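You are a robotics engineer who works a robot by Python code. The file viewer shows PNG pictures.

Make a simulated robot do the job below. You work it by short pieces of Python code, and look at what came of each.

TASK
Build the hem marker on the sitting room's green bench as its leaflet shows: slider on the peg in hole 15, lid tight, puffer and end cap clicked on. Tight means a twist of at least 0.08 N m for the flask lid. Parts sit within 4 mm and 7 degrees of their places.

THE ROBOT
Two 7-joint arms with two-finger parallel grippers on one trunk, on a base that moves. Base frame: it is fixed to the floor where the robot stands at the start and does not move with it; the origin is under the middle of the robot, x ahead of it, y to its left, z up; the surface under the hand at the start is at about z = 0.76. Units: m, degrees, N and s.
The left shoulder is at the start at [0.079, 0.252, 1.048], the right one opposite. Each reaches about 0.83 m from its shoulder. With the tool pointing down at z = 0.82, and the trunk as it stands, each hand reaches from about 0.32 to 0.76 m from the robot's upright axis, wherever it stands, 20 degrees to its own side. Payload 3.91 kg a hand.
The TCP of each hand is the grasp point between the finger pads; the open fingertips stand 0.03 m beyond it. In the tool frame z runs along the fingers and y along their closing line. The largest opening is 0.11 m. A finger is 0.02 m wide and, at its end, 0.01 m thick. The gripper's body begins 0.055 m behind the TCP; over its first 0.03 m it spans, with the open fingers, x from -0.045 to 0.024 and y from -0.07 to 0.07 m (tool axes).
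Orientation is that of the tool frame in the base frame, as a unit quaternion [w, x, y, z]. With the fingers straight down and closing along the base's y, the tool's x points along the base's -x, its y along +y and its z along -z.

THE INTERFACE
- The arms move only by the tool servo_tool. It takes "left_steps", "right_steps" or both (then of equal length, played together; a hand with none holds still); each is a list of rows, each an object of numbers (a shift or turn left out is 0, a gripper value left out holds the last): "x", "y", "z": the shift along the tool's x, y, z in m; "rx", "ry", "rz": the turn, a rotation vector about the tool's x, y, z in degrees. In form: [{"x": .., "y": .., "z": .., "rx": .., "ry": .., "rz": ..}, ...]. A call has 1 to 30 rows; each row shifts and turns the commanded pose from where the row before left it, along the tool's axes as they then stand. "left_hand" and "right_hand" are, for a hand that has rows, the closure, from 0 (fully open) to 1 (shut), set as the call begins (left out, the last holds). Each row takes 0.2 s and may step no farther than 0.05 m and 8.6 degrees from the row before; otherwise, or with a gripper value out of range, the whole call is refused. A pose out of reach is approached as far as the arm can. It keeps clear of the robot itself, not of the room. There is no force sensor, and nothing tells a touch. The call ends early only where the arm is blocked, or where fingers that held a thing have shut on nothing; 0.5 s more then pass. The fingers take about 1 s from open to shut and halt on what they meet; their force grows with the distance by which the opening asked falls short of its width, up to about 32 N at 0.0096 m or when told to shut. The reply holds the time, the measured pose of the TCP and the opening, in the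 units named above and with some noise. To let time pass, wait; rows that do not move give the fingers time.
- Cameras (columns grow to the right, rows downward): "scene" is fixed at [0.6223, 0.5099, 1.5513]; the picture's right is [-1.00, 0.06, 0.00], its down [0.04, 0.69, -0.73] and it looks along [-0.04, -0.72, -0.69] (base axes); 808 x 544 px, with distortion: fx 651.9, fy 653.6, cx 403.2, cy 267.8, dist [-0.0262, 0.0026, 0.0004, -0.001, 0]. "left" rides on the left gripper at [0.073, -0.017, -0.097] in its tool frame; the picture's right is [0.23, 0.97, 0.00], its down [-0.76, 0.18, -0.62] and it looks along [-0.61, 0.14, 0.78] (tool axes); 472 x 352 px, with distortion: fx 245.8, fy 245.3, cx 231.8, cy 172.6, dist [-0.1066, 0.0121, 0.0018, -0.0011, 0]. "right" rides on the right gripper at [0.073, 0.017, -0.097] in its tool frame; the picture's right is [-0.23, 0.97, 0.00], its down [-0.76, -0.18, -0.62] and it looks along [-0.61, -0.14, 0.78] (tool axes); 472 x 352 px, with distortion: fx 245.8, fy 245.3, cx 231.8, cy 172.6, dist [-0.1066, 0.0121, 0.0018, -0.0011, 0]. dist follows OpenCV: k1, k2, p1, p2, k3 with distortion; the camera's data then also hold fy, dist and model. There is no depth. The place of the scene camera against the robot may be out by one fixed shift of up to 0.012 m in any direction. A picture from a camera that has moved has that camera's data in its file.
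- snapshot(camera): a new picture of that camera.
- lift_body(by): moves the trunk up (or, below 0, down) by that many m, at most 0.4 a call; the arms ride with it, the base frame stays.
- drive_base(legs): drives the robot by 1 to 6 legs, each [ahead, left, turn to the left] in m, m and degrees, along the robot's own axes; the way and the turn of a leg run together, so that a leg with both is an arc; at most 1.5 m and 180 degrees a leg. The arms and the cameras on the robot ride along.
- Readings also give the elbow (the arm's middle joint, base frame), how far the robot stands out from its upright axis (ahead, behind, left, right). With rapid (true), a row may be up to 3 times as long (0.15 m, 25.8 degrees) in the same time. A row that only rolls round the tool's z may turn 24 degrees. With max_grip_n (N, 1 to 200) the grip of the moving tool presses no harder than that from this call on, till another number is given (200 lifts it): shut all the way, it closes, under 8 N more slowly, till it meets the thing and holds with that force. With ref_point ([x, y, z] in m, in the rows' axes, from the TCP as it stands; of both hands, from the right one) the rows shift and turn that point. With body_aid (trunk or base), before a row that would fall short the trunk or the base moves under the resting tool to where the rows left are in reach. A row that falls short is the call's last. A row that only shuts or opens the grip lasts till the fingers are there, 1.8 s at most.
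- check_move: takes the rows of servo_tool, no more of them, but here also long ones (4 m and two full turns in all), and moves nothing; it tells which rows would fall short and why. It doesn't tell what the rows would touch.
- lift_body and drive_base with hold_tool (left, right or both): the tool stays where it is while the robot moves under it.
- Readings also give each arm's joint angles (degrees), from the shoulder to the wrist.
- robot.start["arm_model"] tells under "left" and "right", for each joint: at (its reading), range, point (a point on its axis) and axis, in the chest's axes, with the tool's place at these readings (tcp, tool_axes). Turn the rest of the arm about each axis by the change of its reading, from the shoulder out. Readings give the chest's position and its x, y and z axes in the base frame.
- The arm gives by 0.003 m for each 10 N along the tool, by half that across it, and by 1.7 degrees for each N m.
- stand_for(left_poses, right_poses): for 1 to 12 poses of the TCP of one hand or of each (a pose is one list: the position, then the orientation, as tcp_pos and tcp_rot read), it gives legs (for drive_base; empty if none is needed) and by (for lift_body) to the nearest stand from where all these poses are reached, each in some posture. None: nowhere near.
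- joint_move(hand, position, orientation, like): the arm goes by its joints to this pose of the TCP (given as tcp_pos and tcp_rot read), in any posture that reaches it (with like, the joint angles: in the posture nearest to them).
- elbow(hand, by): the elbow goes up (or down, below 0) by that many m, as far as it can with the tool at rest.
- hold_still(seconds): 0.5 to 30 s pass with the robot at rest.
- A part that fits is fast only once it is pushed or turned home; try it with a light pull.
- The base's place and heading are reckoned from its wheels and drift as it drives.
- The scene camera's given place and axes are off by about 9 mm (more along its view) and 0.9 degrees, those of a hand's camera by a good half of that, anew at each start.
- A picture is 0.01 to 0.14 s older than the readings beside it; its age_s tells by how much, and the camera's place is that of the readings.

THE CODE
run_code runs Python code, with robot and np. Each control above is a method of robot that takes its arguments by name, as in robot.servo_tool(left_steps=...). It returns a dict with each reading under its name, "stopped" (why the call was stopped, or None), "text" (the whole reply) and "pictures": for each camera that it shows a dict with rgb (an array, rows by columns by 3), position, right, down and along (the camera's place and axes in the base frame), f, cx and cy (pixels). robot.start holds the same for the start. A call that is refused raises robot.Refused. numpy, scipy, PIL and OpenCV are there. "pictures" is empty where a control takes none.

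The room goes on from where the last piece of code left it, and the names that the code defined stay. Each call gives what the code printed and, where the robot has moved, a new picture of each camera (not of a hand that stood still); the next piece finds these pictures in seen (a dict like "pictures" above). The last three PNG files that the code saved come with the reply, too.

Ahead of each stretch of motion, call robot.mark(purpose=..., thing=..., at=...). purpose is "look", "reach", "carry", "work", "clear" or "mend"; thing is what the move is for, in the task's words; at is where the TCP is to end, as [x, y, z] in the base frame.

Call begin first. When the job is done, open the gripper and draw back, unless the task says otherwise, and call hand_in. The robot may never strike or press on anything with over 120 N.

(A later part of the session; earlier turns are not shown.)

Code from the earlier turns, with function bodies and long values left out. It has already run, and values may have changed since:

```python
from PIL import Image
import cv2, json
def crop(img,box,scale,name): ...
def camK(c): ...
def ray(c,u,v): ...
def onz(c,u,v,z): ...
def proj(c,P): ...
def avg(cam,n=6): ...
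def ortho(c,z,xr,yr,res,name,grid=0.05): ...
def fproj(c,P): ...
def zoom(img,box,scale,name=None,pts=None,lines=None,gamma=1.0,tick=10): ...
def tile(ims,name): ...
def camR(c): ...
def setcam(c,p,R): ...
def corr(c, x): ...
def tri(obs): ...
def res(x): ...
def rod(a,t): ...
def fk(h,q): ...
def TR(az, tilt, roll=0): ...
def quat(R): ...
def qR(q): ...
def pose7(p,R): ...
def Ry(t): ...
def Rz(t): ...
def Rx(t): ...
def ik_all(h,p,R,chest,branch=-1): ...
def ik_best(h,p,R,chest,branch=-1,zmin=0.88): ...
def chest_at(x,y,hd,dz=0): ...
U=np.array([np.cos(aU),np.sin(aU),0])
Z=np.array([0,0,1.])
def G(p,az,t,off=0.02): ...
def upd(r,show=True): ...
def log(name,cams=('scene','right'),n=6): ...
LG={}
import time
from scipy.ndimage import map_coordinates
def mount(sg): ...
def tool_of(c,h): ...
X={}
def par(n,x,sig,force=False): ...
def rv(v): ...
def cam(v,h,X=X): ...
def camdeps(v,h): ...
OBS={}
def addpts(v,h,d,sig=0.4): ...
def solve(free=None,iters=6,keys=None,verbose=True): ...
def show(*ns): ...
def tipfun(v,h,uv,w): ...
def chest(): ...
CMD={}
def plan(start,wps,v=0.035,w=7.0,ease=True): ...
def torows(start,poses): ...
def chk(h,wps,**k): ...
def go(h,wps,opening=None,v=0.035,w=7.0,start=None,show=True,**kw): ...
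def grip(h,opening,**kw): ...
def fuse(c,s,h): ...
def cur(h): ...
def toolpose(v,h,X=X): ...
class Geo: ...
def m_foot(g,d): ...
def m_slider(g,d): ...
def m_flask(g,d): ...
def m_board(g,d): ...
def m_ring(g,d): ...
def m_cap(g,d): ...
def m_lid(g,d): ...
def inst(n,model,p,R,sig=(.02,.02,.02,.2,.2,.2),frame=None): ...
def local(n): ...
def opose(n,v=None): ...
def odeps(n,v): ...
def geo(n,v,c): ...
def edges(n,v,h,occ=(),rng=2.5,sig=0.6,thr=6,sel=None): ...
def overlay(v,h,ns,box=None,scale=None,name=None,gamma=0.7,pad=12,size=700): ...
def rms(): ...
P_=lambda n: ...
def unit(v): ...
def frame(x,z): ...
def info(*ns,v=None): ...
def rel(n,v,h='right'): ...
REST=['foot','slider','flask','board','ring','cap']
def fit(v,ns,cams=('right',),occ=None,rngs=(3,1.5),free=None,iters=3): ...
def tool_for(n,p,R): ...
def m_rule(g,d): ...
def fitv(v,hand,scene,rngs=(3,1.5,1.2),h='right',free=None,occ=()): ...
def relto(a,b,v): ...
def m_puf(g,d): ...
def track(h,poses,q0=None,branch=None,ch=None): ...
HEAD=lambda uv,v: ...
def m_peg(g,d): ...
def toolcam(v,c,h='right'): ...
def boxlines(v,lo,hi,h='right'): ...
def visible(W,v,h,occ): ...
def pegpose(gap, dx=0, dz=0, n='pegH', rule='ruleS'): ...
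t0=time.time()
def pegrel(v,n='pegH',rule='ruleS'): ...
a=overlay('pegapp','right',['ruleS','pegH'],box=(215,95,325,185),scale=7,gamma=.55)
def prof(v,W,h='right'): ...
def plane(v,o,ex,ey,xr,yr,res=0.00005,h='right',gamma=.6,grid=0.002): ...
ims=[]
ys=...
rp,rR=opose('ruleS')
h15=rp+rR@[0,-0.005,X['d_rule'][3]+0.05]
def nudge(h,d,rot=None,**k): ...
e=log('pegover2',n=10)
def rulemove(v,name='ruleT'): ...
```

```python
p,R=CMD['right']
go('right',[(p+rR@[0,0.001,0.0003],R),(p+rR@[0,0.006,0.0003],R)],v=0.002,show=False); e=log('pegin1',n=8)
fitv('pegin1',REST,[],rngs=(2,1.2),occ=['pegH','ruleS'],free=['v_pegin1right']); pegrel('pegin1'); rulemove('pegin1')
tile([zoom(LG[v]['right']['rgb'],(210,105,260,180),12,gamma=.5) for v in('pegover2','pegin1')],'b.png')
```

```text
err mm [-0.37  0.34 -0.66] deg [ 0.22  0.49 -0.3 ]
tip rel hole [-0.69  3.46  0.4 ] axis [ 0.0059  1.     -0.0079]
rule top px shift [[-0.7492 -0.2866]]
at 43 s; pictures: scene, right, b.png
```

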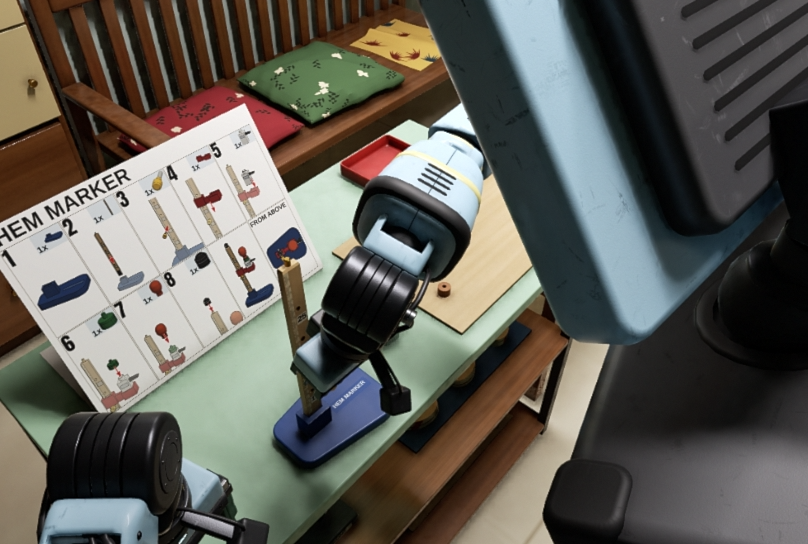

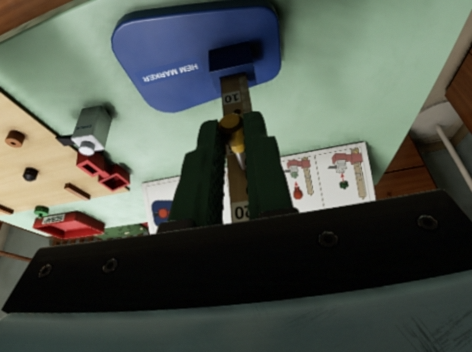

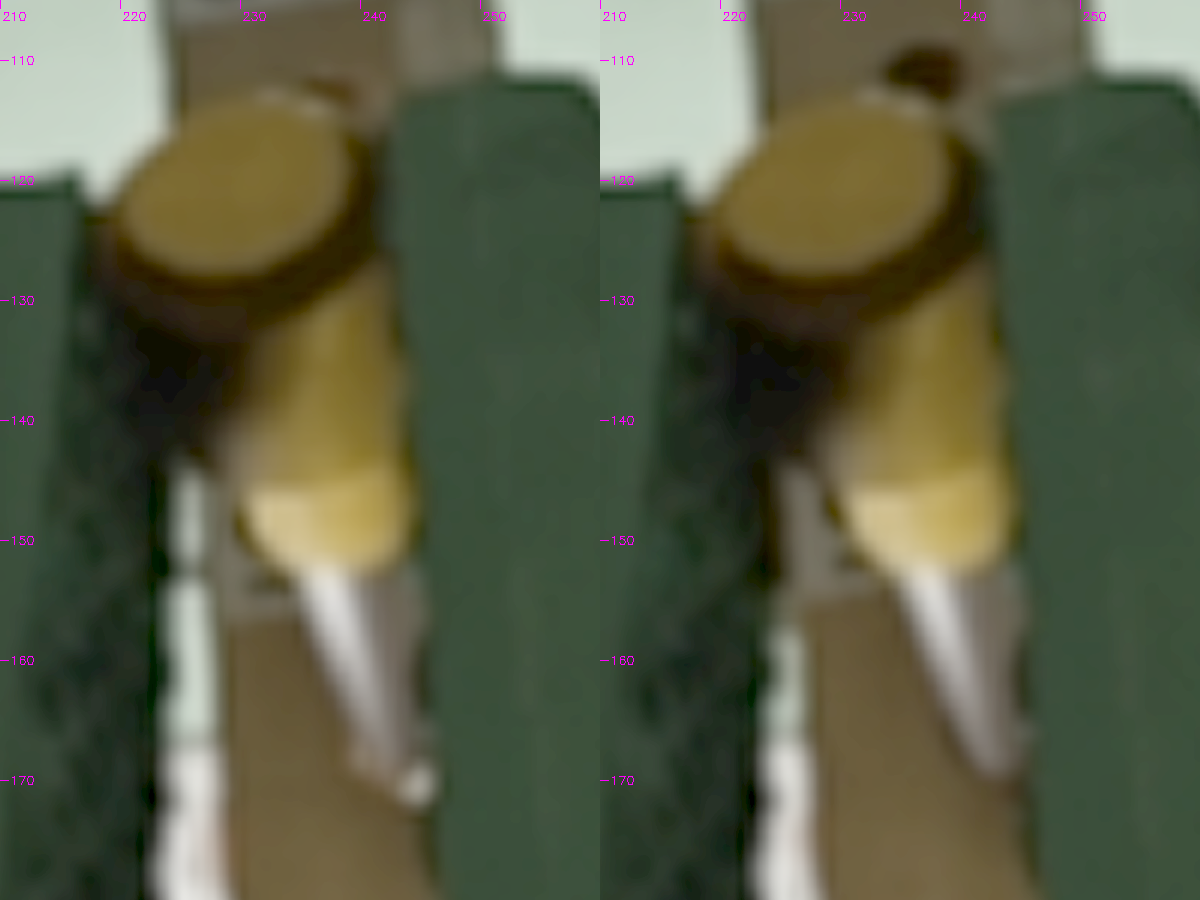

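```python
def shift(v0,v1,box,h='scene',m=10):
    x0,y0,x1,y1=box; a=LG[v0][h]['rgb'].astype(np.float32).mean(2); b=LG[v1][h]['rgb'].astype(np.float32).mean(2)
    r=cv2.matchTemplate(b[y0-m:y1+m,x0-m:x1+m],a[y0:y1,x0:x1],cv2.TM_CCOEFF_NORMED); j,i=np.unravel_index(r.argmax(),r.shape)
    W=np.float32([[1,0,x0+i-m],[0,1,y0+j-m]])
    try: cc,W=cv2.findTransformECC(a[y0:y1,x0:x1].copy(),b,W,cv2.MOTION_TRANSLATION,(3,50,1e-5),None,1)
    except Exception: cc=-1
    return np.round([W[0,2]-x0,W[1,2]-y0,cc],2)
BX=dict(top=(283,262,300,282),footL=(268,420,290,450),footN=(295,452,330,474),footF=(325,356,342,366),sock=(292,418,318,442))
for k,b in BX.items(): print(k,shift('pegover2','pegin1',b))
fp,fR=opose('foot'); inst('footT','foot',fp,fR,sig=(.002,.002,.001,.02,.01,.02))
p,R=opose('ruleS'); inst('ruleT','rule',p,rv(-0.021*R[:,0])@R,sig=(.001,.001,.001,.02,.02,.02))
fitv('pegin1',REST[1:]+['footT','ruleT'],['footT','ruleT'],rngs=(2.5,1.5,1.2),occ=['pegH'],free=['v_pegin1right','o_footT','o_ruleT'])
relto('footT','foot',None); relto('ruleT','foot',None); relto('ruleS','foot',None); pegrel('pegin1',rule='ruleT')
tile([zoom(LG[v]['scene']['rgb'],(260,245,400,480),4.2,gamma=.6) for v in('pegover2','pegin1')],'a.png')
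tp_,tR_=opose('ruleT'); hT=tp_+tR_@[0,-0.005,X['d_rule'][3]+0.05]
tile([plane('pegover2',h15,-rR[:,0],rR[:,2],(-.016,.016),(-.02,.016),gamma=.5),plane('pegin1',hT,-tR_[:,0],tR_[:,2],(-.016,.016),(-.02,.016),gamma=.5)],'b.png')
overlay('pegin1','right',['ruleT','footT','pegH'],box=(180,30,290,225),scale=5.5,name='c.png',gamma=.5);
```

```text
top [-3.6  -1.82  0.78]
footL [ 0.05 -0.02  1.  ]
footN [-0.04 -0.07  1.  ]
footF [-5.18 -3.42  1.  ]
sock [-0.04  0.11  1.  ]
footT in foot [ 0.06 -0.01 -0.08] deg [ 0.27 -0.02  0.09]
ruleT in foot [ -0.42  -1.25 -33.49] deg [-1.85  0.18  0.68]
ruleS in foot [ -0.02  -0.27 -33.5 ] deg [-0.36  0.08  0.49]
tip rel hole [-0.48  0.99  0.41] axis [0.009  0.9998 0.0185]
at 43 s; pictures: a.png, b.png, c.png
```

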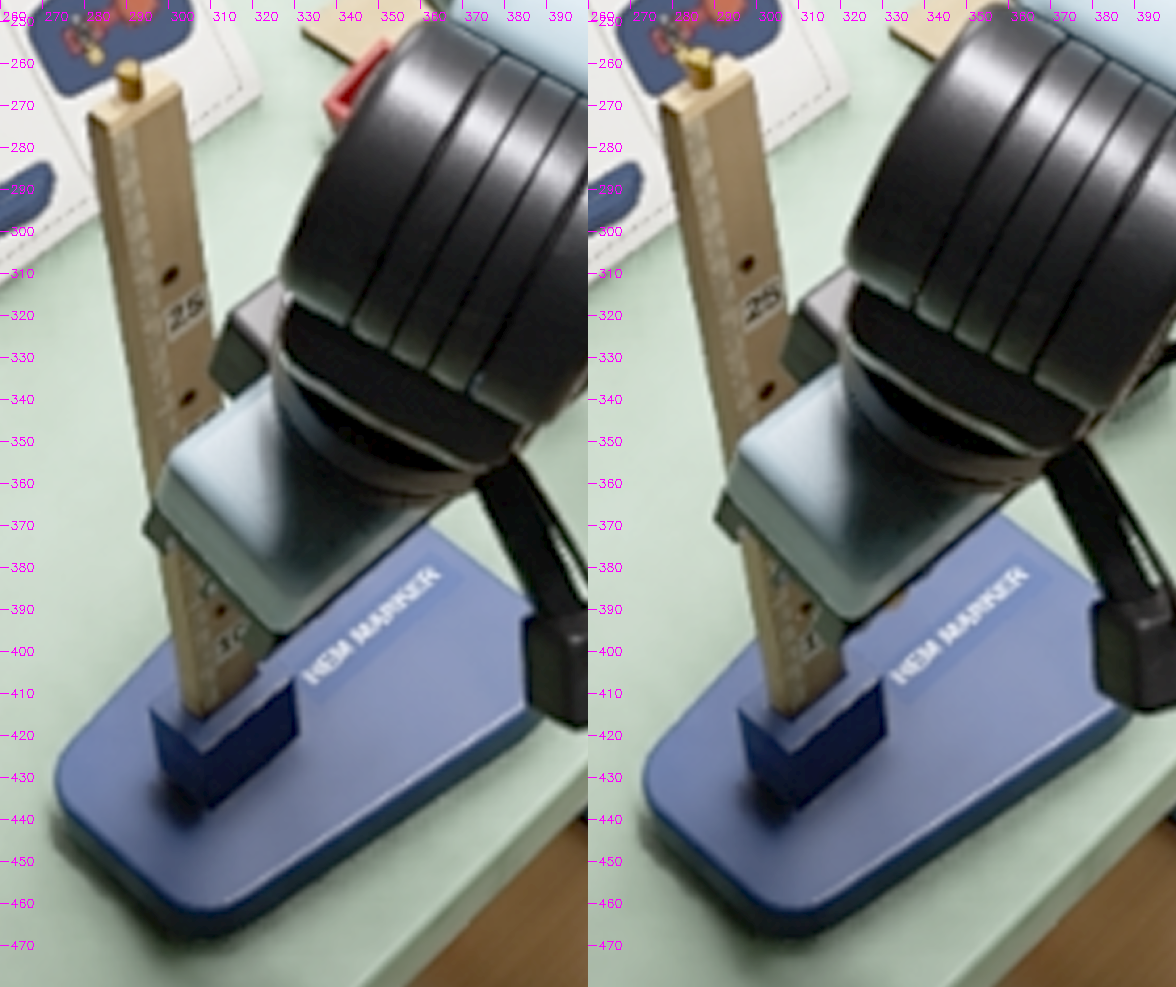

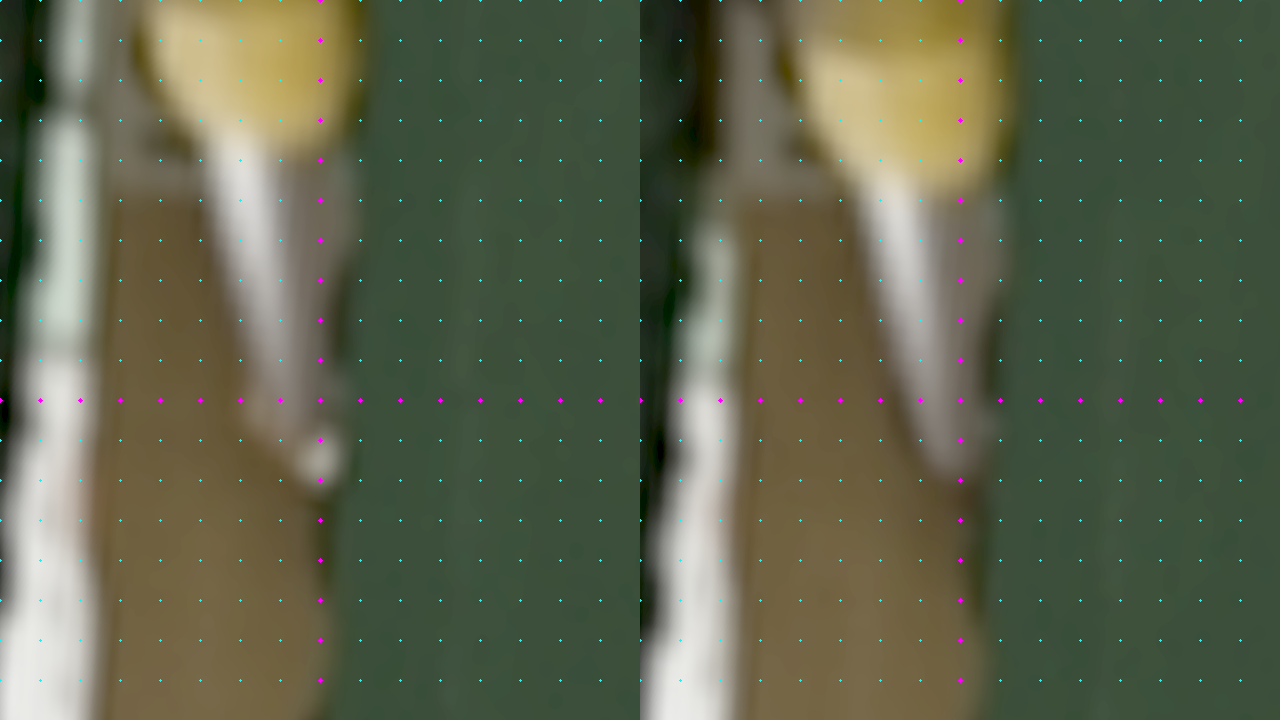

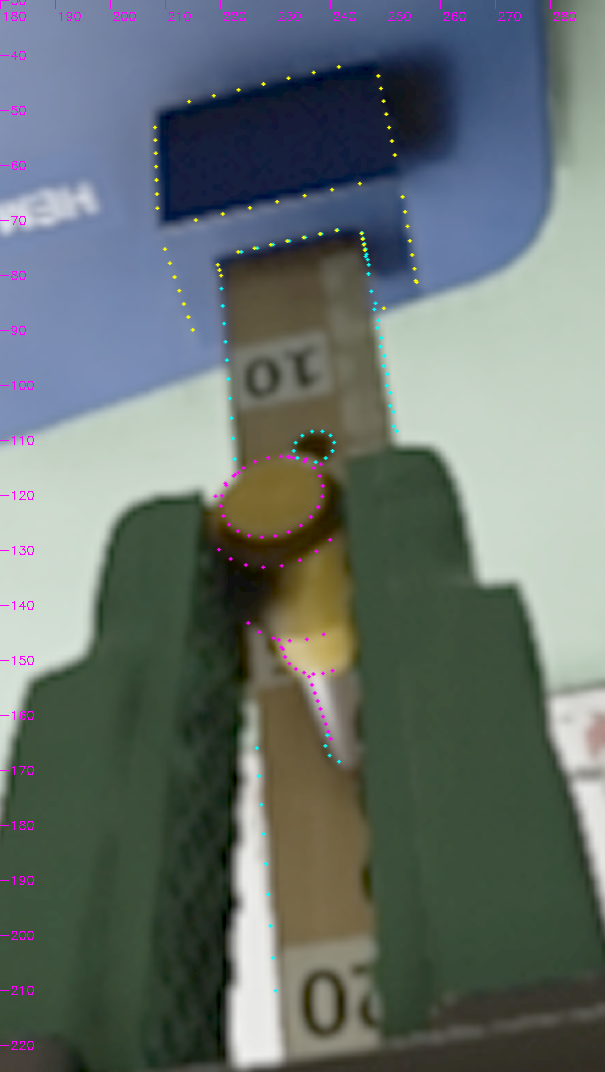

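```python
robot.mark(purpose='mend',thing='centre the peg on hole 15',at=list(map(float,CMD['right'][0]+rR@[0.0002,-0.003,-0.0007])))
p,R=CMD['right']
go('right',[(p+rR@[0,-0.0025,0],R),(p+rR@[0.0002,-0.003,-0.0007],R)],v=0.002,show=False); e=log('pegin2',n=10)
for k,b in BX.items(): print(k,shift('pegover2','pegin2',b))
def pegfit(v,tilt=-0.01):
    p,R=opose('ruleS'); inst('ruleT','rule',p,rv(tilt*R[:,0])@R,sig=(.0003,.0005,.0003,.02,.02,.02))
    for k in [k for k in OBS if k[1] in('ruleT','footT')]: del OBS[k]
    fitv(v,REST+['ruleT'],['ruleT'],rngs=(2.5,1.5,1.2),occ=['pegH'],free=['v_'+v+'right','o_ruleT'])
    relto('ruleT','foot',None); pegrel(v,rule='ruleT')
    tp_,tR_=opose('ruleT'); hT=tp_+tR_@[0,-0.005,X['d_rule'][3]+0.05]
    return plane(v,hT,-tR_[:,0],tR_[:,2],(-.016,.016),(-.02,.016),gamma=.5)
a=pegfit('pegin2',shift('pegover2','pegin2',BX['top'])[0]*0.007)
tile([plane('pegapp',h15,-rR[:,0],rR[:,2],(-.016,.016),(-.02,.016),gamma=.5),a],'b.png')
```

```text
err mm [ 0.78 -1.25  0.89] deg [ 0.09  0.16 -0.29]
top [-3.08 -1.14  0.81]
footL [ 0.03 -0.01  1.  ]
footN [ 0.04 -0.11  1.  ]
footF [-4.2  -0.22  1.  ]
sock [-0.01  0.08  1.  ]
ruleT in foot [ -0.25  -0.77 -33.73] deg [-1.5   0.12  0.59]
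tip rel hole [-0.37  0.4   1.03] axis [0.0068 0.9998 0.0172]
at 43 s; pictures: scene, b.png
```

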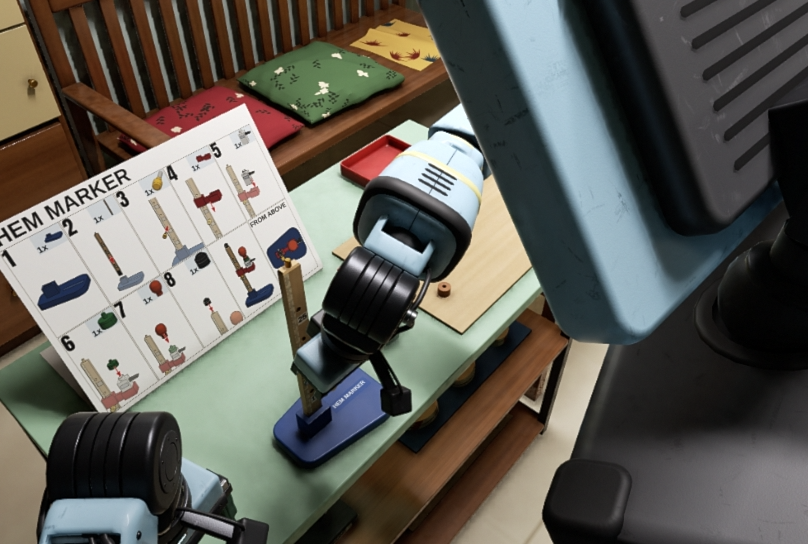

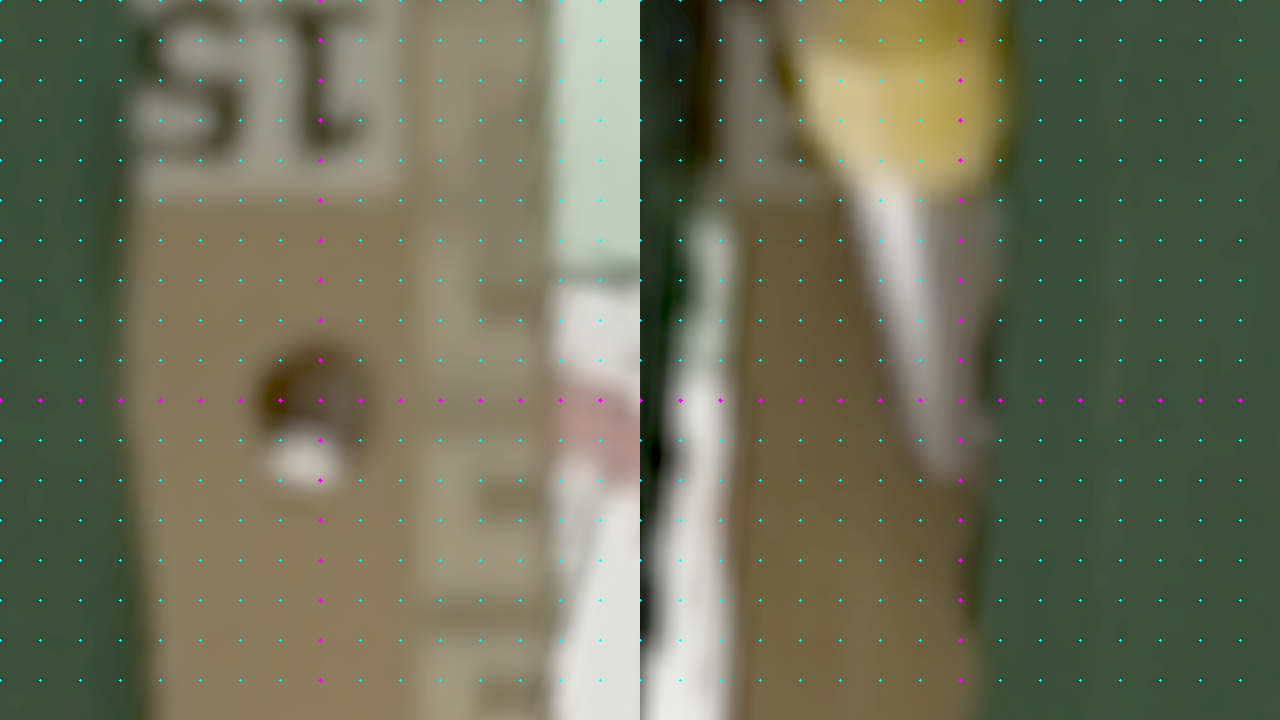

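```python
p,R=CMD['right']
go('right',[(p+rR@[0,-0.0018,-0.0006],R)],v=0.002,show=False); e=log('pegin3',n=10)
s_=shift('pegover2','pegin3',BX['top']); print(s_)
b=pegfit('pegin3',s_[0]*0.007)
tile([a,b],'b.png')
```

```text
err mm [ 0.38 -1.48  0.  ] deg [-0.08  0.14 -0.29]
[0.27 0.22 0.99]
ruleT in foot [ -0.07  -0.39 -33.52] deg [-0.27  0.09  0.69]
tip rel hole [-0.25  0.92 -0.29] axis [ 0.0085  1.     -0.0021]
at 44 s; pictures: scene, b.png
```

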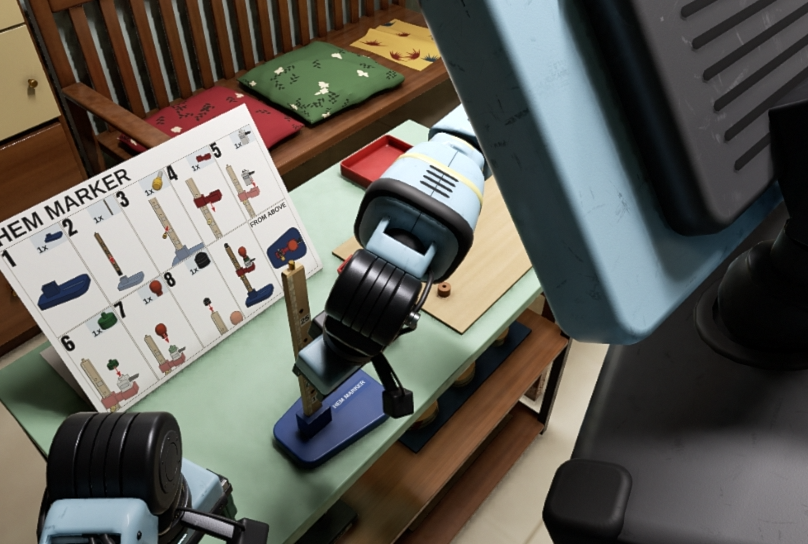

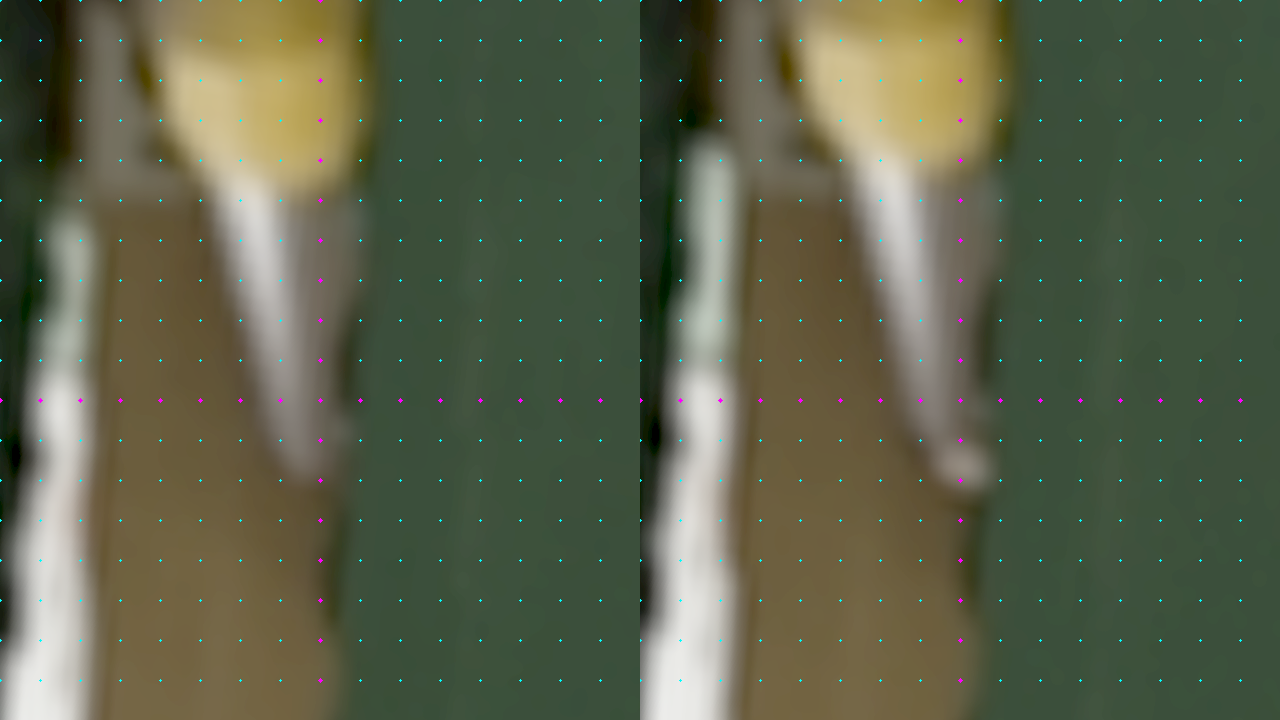

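```python
robot.mark(purpose='work',thing='push the peg into hole 15',at=list(map(float,pegpose(-0.024)[0])))
nudge('right',rR@[0,0.003,0],v=0.001,show=False); e=log('pegin4',n=10)
s_=shift('pegover2','pegin4',BX['top']); print(s_)
a=pegfit('pegin4',s_[0]*0.007)
tile([b,a],'b.png')
```

```text
err mm [ 0.6  -0.8   0.02] deg [-0.1   0.14 -0.31]
[-2.66 -1.14  0.81]
ruleT in foot [ -0.27  -0.79 -33.59] deg [-1.4   0.15  0.31]
tip rel hole [-0.29  1.13 -0.59] axis [0.0024 0.9998 0.0172]
at 45 s; pictures: scene, b.png
```

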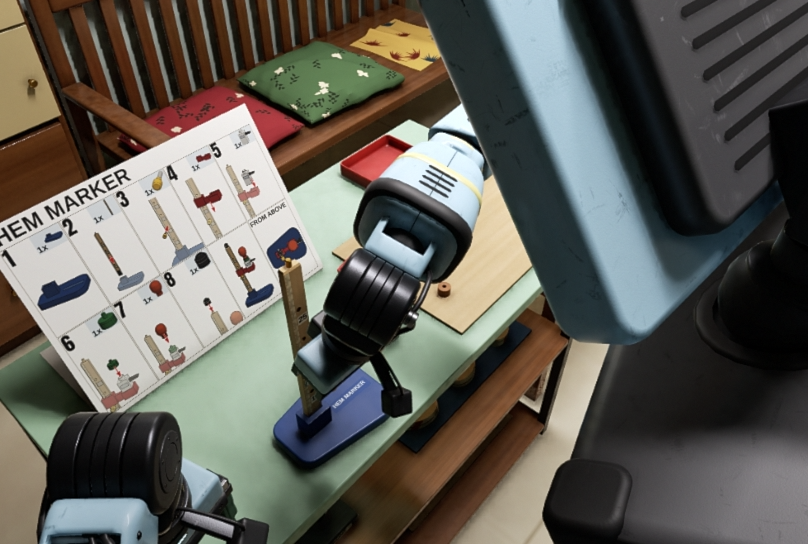

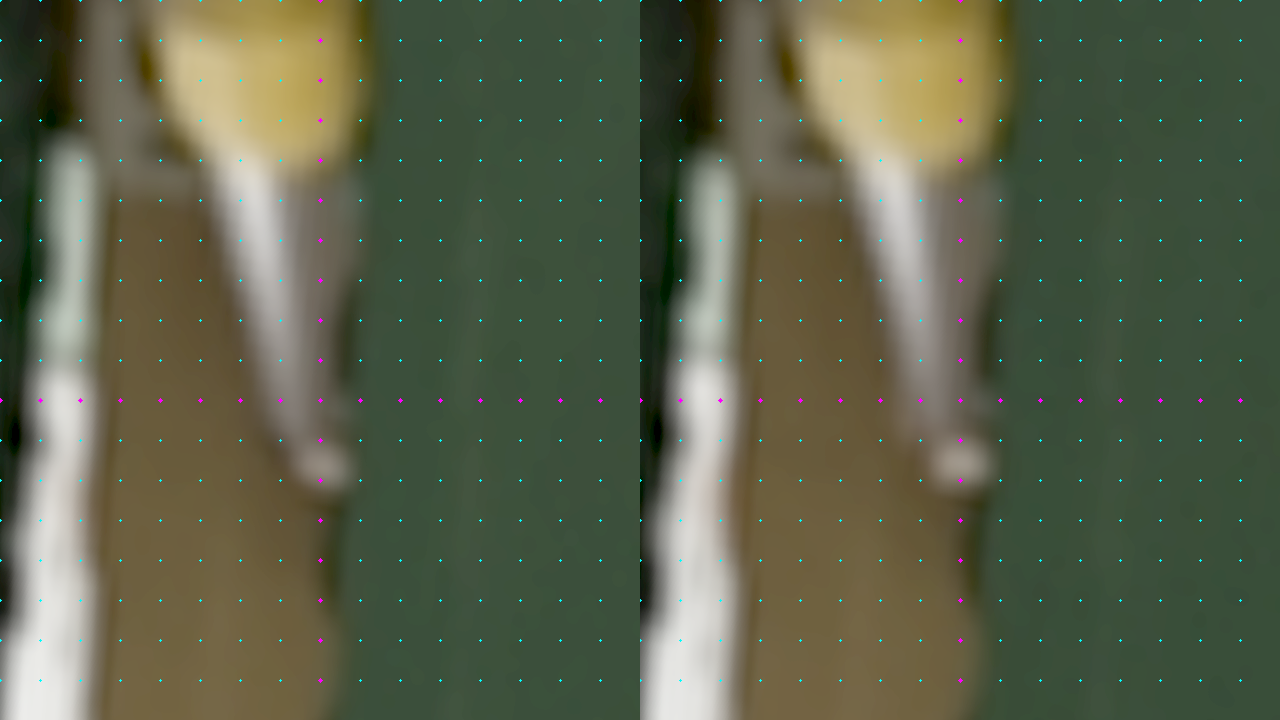

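```python
def holeview(v,n,i,rng=.013,res=0.00006,**k):
    p,R=opose(n,v); return plane(v,p+R@[0,-0.005,X['d_rule'][3]+0.05*i],-R[:,0],R[:,2],(-rng,rng),(-rng,rng),res=res,**k)
a1=np.hstack([holeview('rulegrasp','rule',0),holeview('ruleapp','ruleH',0),holeview('rulepre','rule',1)])
a2=np.hstack([holeview('pegapp','ruleS',0),holeview('pegapp','ruleS',1),holeview('pegin4','ruleT',1)])
Image.fromarray(np.vstack([a1,a2])).save('a.png')
LG['pegin4']['right']=avg('right',30)
ims=[]
for v in('peglift','pegover','pegin2','pegin4'):
    p,R=opose('pegH',v); tp,tR=toolpose(v,'right'); ex=unit(tR[:,1]-(tR[:,1]@R[:,2])*R[:,2]); ey=np.cross(R[:,2],ex)
    ims.append(plane(v,p+0.048*R[:,2],ex,ey,(-.007,.006),(-.012,.007),res=0.00004,gamma=.5,grid=0.001))
tile(ims,'b.png')
ims=[]
for v in('pegpre','peggrasp'):
    p,R=opose('peg',v); ex=unit(np.cross(Z,R[:,2])); ey=np.cross(R[:,2],ex)
    ims.append(plane(v,p+0.048*R[:,2],ex,ey,(-.007,.006),(-.012,.007),res=0.00004,gamma=1.3,grid=0.001))
ims.append(plane('mid1',p+0.048*R[:,2],ex,R[:,2],(-.007,.007),(-.012,.007),res=0.00004,gamma=.8,grid=0.001))
tile(ims,'c.png')
```

```text
at 45 s; pictures: a.png, b.png, c.png
```

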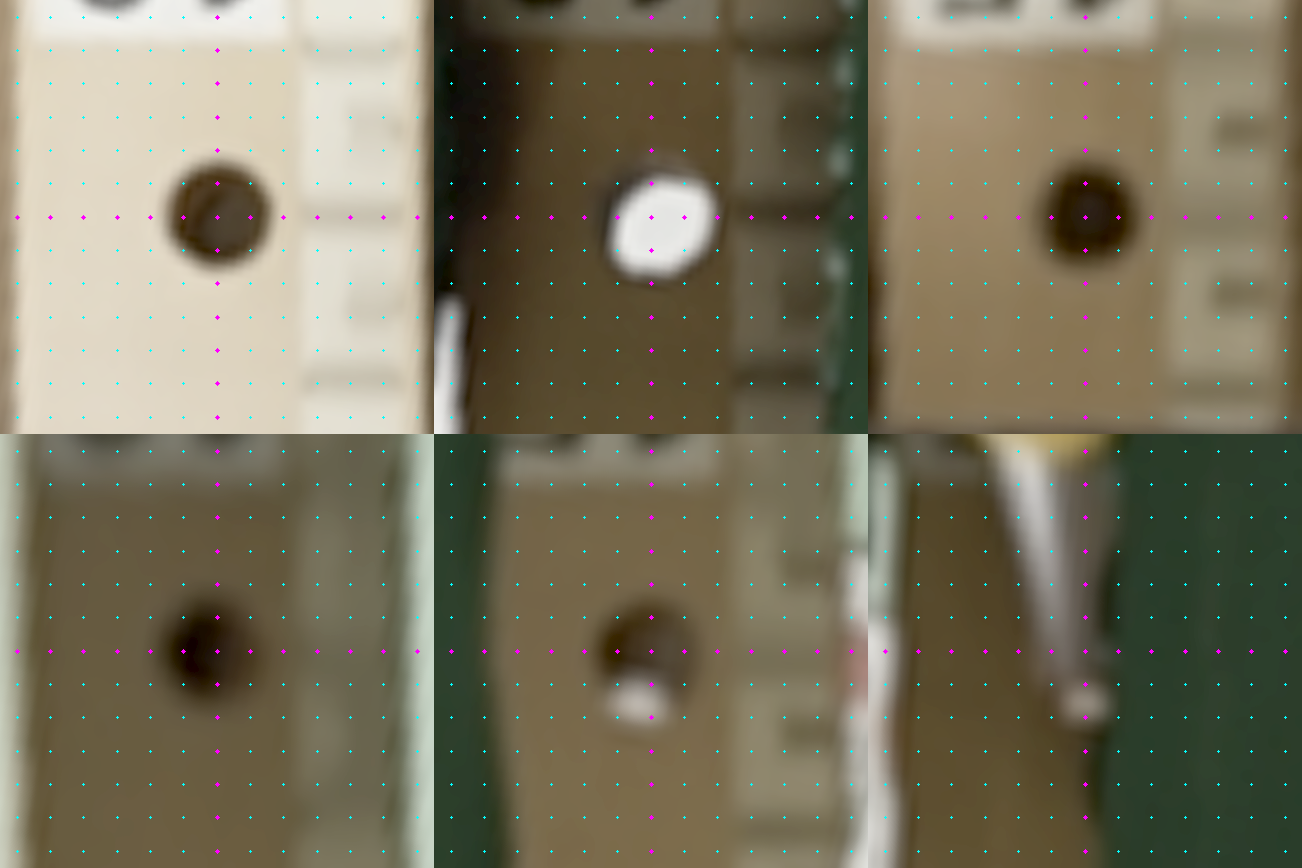

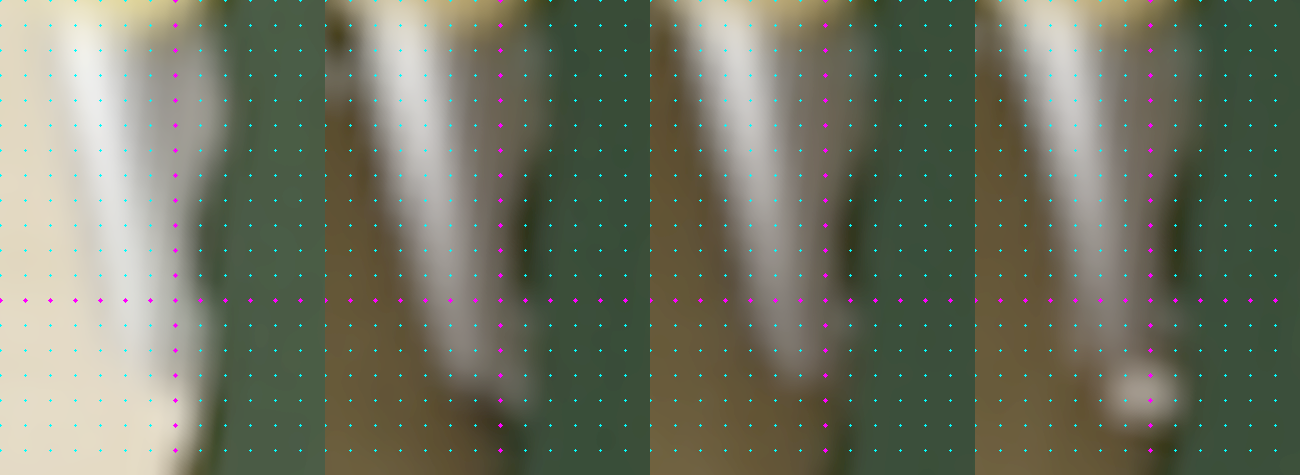

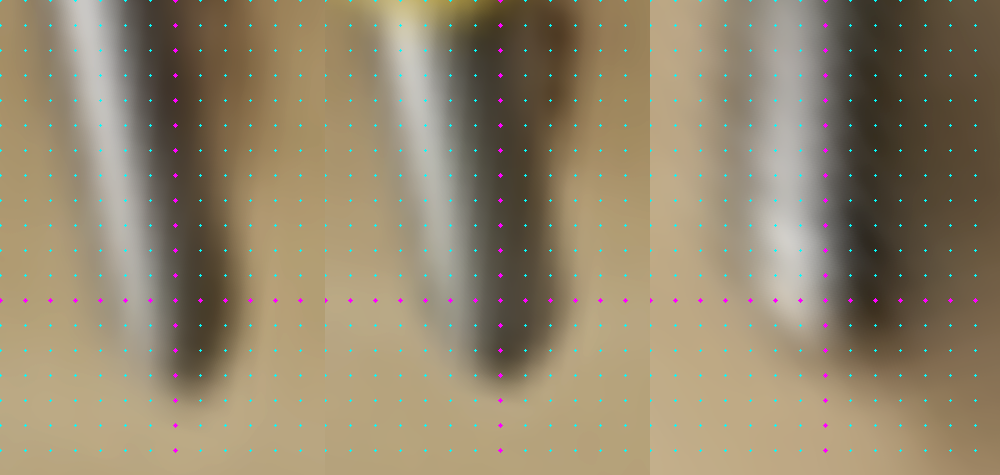

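```python
nudge('right',rR@[0,0.002,0],v=0.001,show=False); e=log('pegin5',n=10)
s_=shift('pegover2','pegin5',BX['top']); print(s_,shift('pegover2','pegin5',BX['footN']))
b=pegfit('pegin5',s_[0]*0.007)
tile([a,b],'b.png')
```

```text
err mm [ 0.27 -0.81 -0.2 ] deg [-0.04  0.16 -0.28]
[-0.1   0.05  0.99] [-0.03 -0.07  1.  ]
ruleT in foot [ -0.07  -0.32 -33.6 ] deg [-0.36  0.09  0.51]
tip rel hole [-0.12  5.04 -0.3 ] axis [ 0.0055  1.     -0.0011]
at 46 s; pictures: scene, b.png
```

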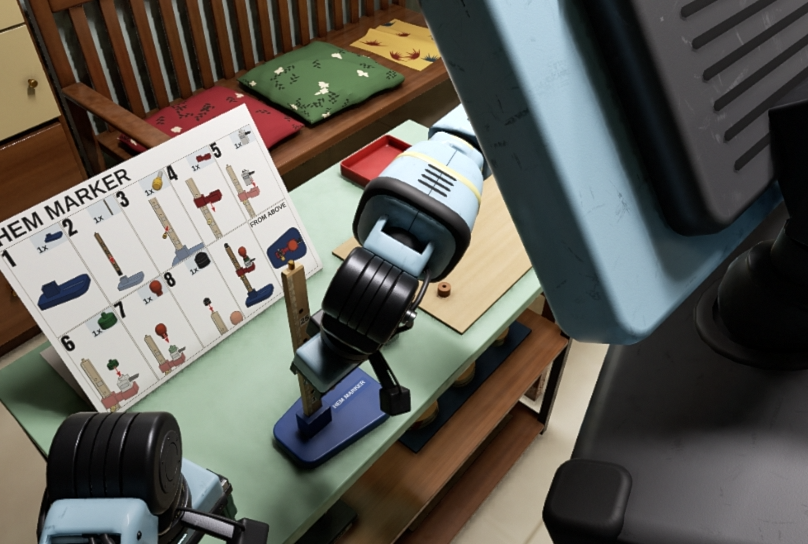

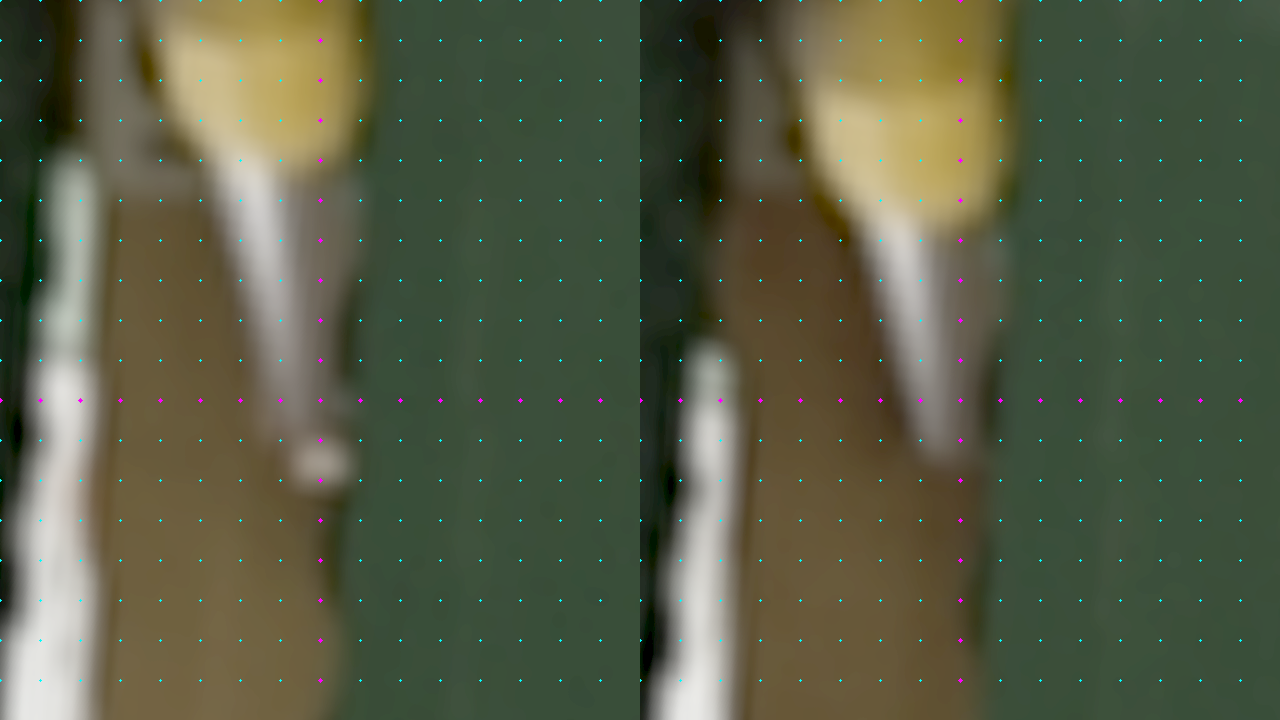

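```python
nudge('right',rR@[0,0.008,0],v=0.003,show=False); e=log('pegin6',n=4)
s_=shift('pegover2','pegin6',BX['top']); print(s_,shift('pegover2','pegin6',BX['footN']))
if s_[0]>-3.4:
    nudge('right',rR@[0,0.0135,0],v=0.003,show=False); e=log('pegin7',n=8)
    s_=shift('pegover2','pegin7',BX['top']); print(s_,shift('pegover2','pegin7',BX['footN']))
    a=pegfit('pegin7',s_[0]*0.007)
    tile([b,a],'b.png')
```

```text
err mm [ 0.38 -1.16  0.63] deg [-0.04  0.16 -0.33]
[-1.43 -0.43  0.94] [ 0.39 -0.38  0.98]
  err mm [-0.53 -0.55  0.25] deg [ 0.03  0.23 -0.26]
[-3.89 -0.95  0.82] [ 3.87 -2.62  0.94]
ruleT in foot [ -0.29  -0.71 -33.68] deg [-1.57 -0.03  0.25]
tip rel hole [-0.33 23.36  0.33] axis [0.0007 0.9998 0.0184]
at 49 s; pictures: scene, right, b.png
```

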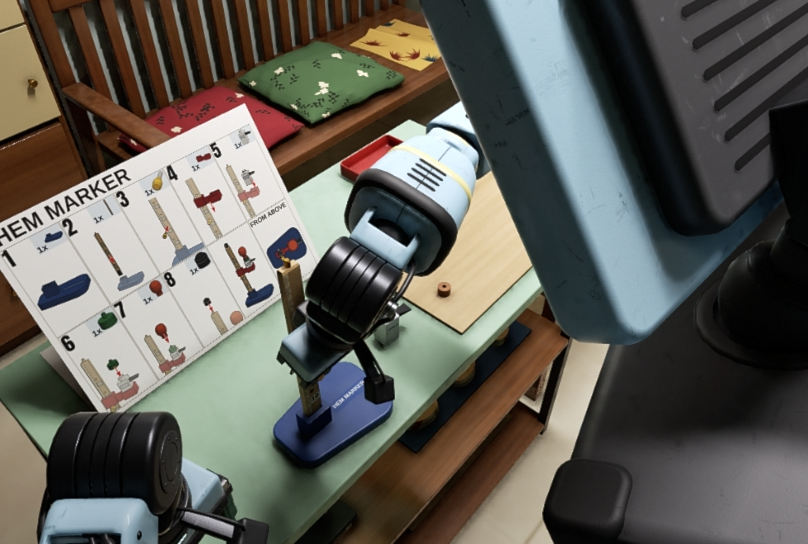

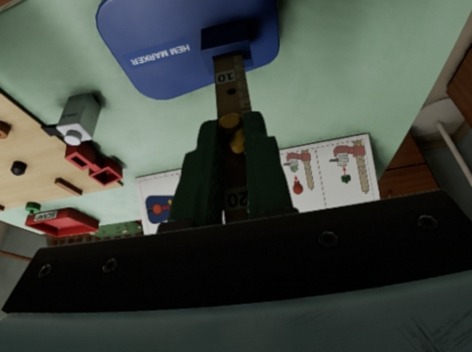

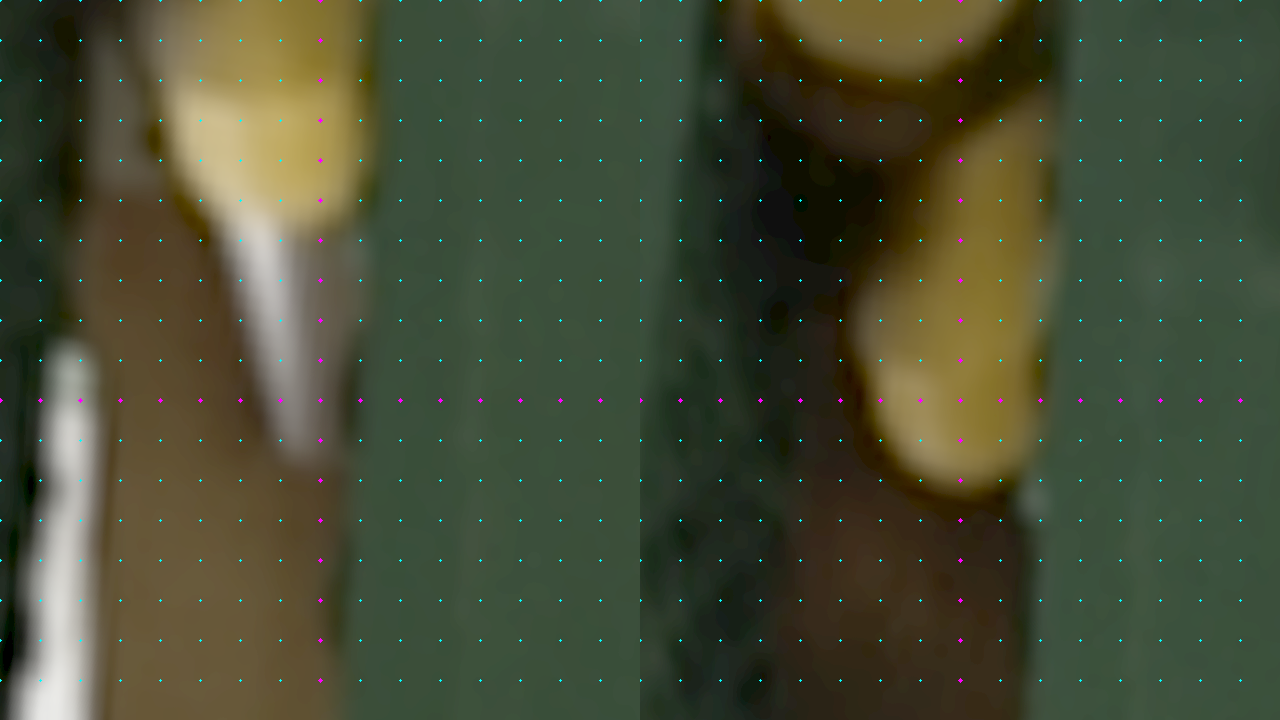

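```python
print([shift('pegover2','pegin7',BX[k]) for k in('footL','sock')])
p,R=CMD['right']; back=(p+rR@[0.045,-0.045,0.012],R)
robot.mark(purpose='clear',thing='peg',at=list(map(float,back[0])))
nudge('right',rR@[0,-0.0024,0],v=0.002,show=False)
grip('right',0.034)
go('right',[(p+rR@[0.002,-0.028,0.012],R),back],v=0.02); e=log('pegback',n=8)
for k in [k for k in OBS if k[0]=='e' and (k[1] in('ruleT','footT') or k[2].startswith(('pegin','pegover')))]: del OBS[k]
print([shift('pegapp','pegback',BX[k]) for k in('top','footL','sock','footN')])
p,R=opose('ruleS'); inst('ruleS2','rule',p,R,sig=(.0003,.0005,.0003,.02,.02,.02))
inst('pegS','peg',[0,-0.005-0.0252,X['d_rule'][3]+0.05],frame(np.array([1.,0,0]),np.array([0,1.,0])),sig=(.001,.002,.002,.08,1e-3,.05),frame='ruleS2')
fitv('pegback',REST+['ruleS2','pegS'],['ruleS2','pegS','foot'],rngs=(2.5,1.5,1.2),free=['v_pegbackright','o_ruleS2','o_pegS'])
show('o_pegS'); relto('ruleS2','foot',None)
tile([overlay('pegback','right',['pegS','ruleS2'],pad=25,size=650),overlay('pegback','scene',['pegS','ruleS2'],pad=25,size=650)],'a.png')
```

```text
[array([ 0.08, -0.04,  1.  ]), array([0.17, 0.18, 0.99])]
  err mm [ 0.95 -1.84  0.14] deg [-0.02  0.13 -0.35]
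{'time': 49.9, 'left_tcp_pos': [0.8075, 0.2757, 0.9478], 'left_grip_width': 0.1101, 'left_joint angles': [95.3, 44.9, -65.7, 111.0, 79.7, -103.9, 61.7], 'right_tcp_pos': [0.6967, 0.0321, 0.9348], 'right_grip_width': 0.0335, 'right_joint angles': [117.1, 19.1, -97.4, 107.1, -111.5, 88.0, -75.4]}
{'time': 51.3, 'left_tcp_pos': [0.8074, 0.2757, 0.9478], 'left_grip_width': 0.1101, 'left_joint angles': [95.3, 44.9, -65.7, 110.9, 79.7, -103.8, 61.7], 'right_tcp_pos': [0.6348, 0.0308, 0.9488], 'right_grip_width': 0.0335, 'right_joint angles': [119.2, 25.5, -97.6, 121.5, -110.4, 90.8, -68.1]}
  err mm [ 0.69 -1.06  1.12] deg [-0.03 -0.06 -0.36]
[array([0.25, 0.23, 0.99]), array([ 0.03, -0.04,  1.  ]), array([-0.05, -0.05,  1.  ]), array([-0.22,  0.01,  0.94])]
o_pegS [-0.1 -0.4 -0.7 -4.   0.  11.4] +- [ 0.3  0.3  0.4 20.5  1.  13.5]
ruleS2 in foot [ -0.2   -0.41 -33.34] deg [-0.24  0.06  0.63]
at 51 s; pictures: scene, right, a.png
```

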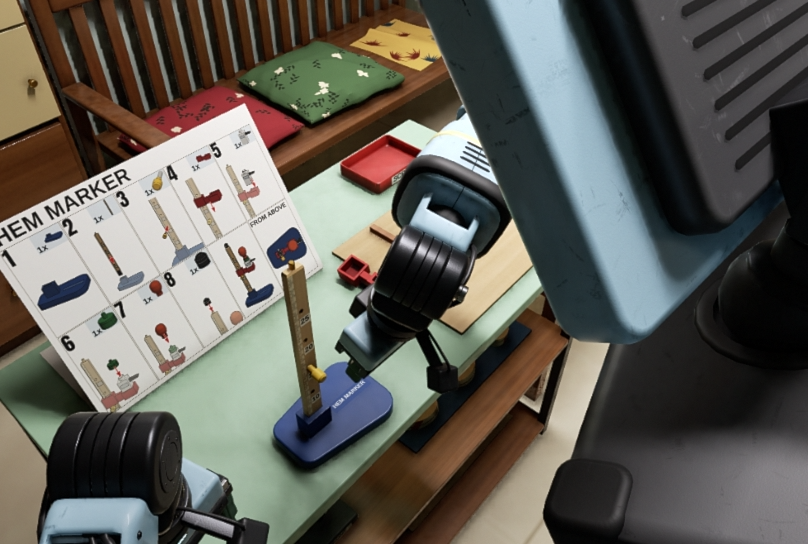

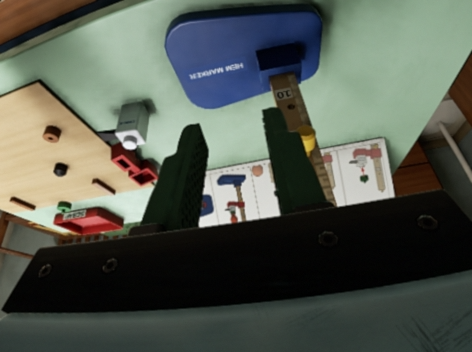

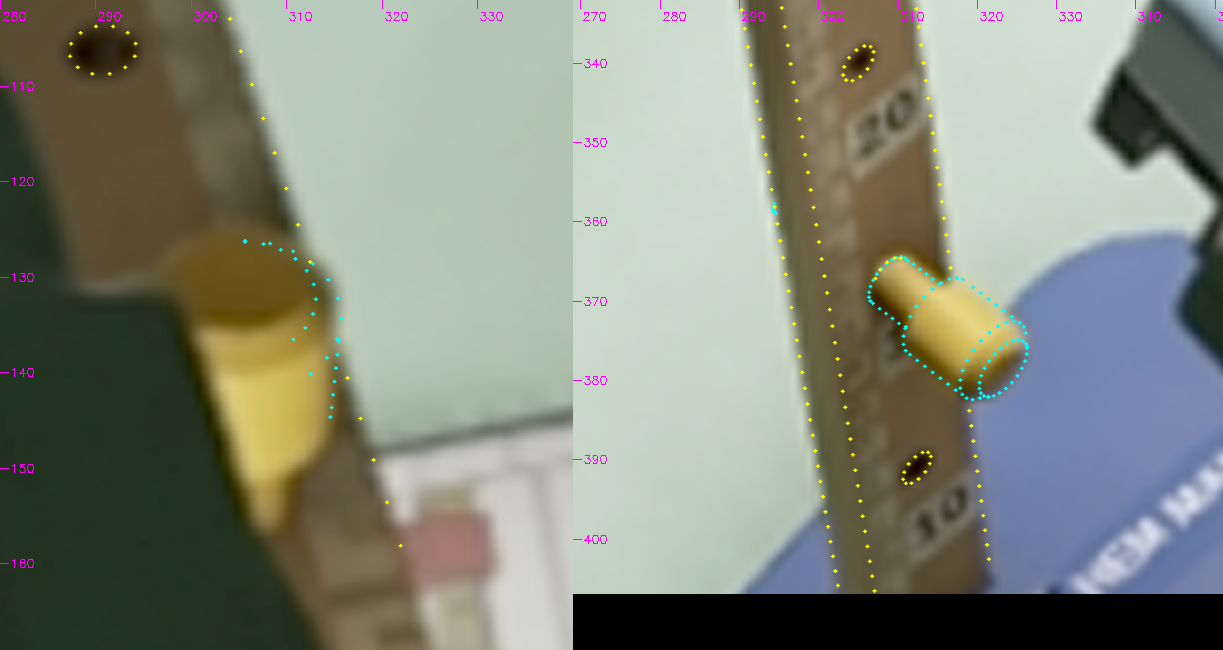

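```python
th=38; REL=Rz(np.radians(90))@TR(0,th)   # tool axes in the slider's frame
sp,sR=opose('slider'); tR=sR@REL; gsl=sp+sR@[0.0305,0,0.015]; gr=(gsl-0.022*tR[:,2],tR)
pre=(gr[0]+0.055*Z-0.008*U,tR)
w1=G([0.618,-0.11,0.90],0,22)
print(gr[0],tR[:,2]); chk('right',[w1,pre,gr])
robot.mark(purpose='reach',thing='slider',at=list(map(float,gr[0])))
go('right',[w1,pre],opening=0.11,max_grip_n=200); e=log('slpre',n=8)
fitv('slpre',REST+['ruleS2'],[],rngs=(2.5,1.2))
show('v_slpreright','d_slider'); info('slider')
overlay('slpre','right',REST+['ruleS2'],box=(0,0,472,260),scale=3,name='a.png');
```

```text
[ 0.6422 -0.2764  0.7988] [ 0.2947  0.2887 -0.911 ]
16 rows: right hand would fall short: row 10, 11, 12, 13, 14 (row 10: joint 7 at its end (1 is at the shoulder); short by 0.032 m and 7.0 degrees; another posture of the arm reaches the last pose; with body_aid the robot looks for a place from which the rows are in reach)
{'time': 53.8, 'left_tcp_pos': [0.8075, 0.276, 0.9479], 'left_grip_width': 0.1101, 'left_joint angles': [95.4, 44.9, -65.6, 111.0, 79.7, -103.9, 61.8], 'right_tcp_pos': [0.613, -0.1662, 0.9035], 'right_grip_width': 0.11, 'right_joint angles': [119.1, 60.4, -106.3, 111.2, -96.5, 54.4, -173.0]}
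  err mm [-22.98 114.66  49.51] deg [  0.68   2.36 -32.61]
v_slpreright [ 0.  -0.5 -0.5  0.4  0.1 -1.1] +- [0.3 0.2 0.3 1.1 1.3 1.1]
d_slider [35.8 21.6 31.  24.   9.9 59.7 38.3 30.2 -0.4 22.8 12.2 -0.3 20.6] +- [0.1 0.1 0.1 0.2 0.1 0.1 0.1 0.1 0.2 0.2 0.2 0.2 0.2]
slider [ 623.7 -253.1  763.1] yaw -40.78 z [0.1269 0.2035 0.9708] y [ 0.6414  0.7298 -0.2368]
at 54 s; pictures: scene, right, a.png
```

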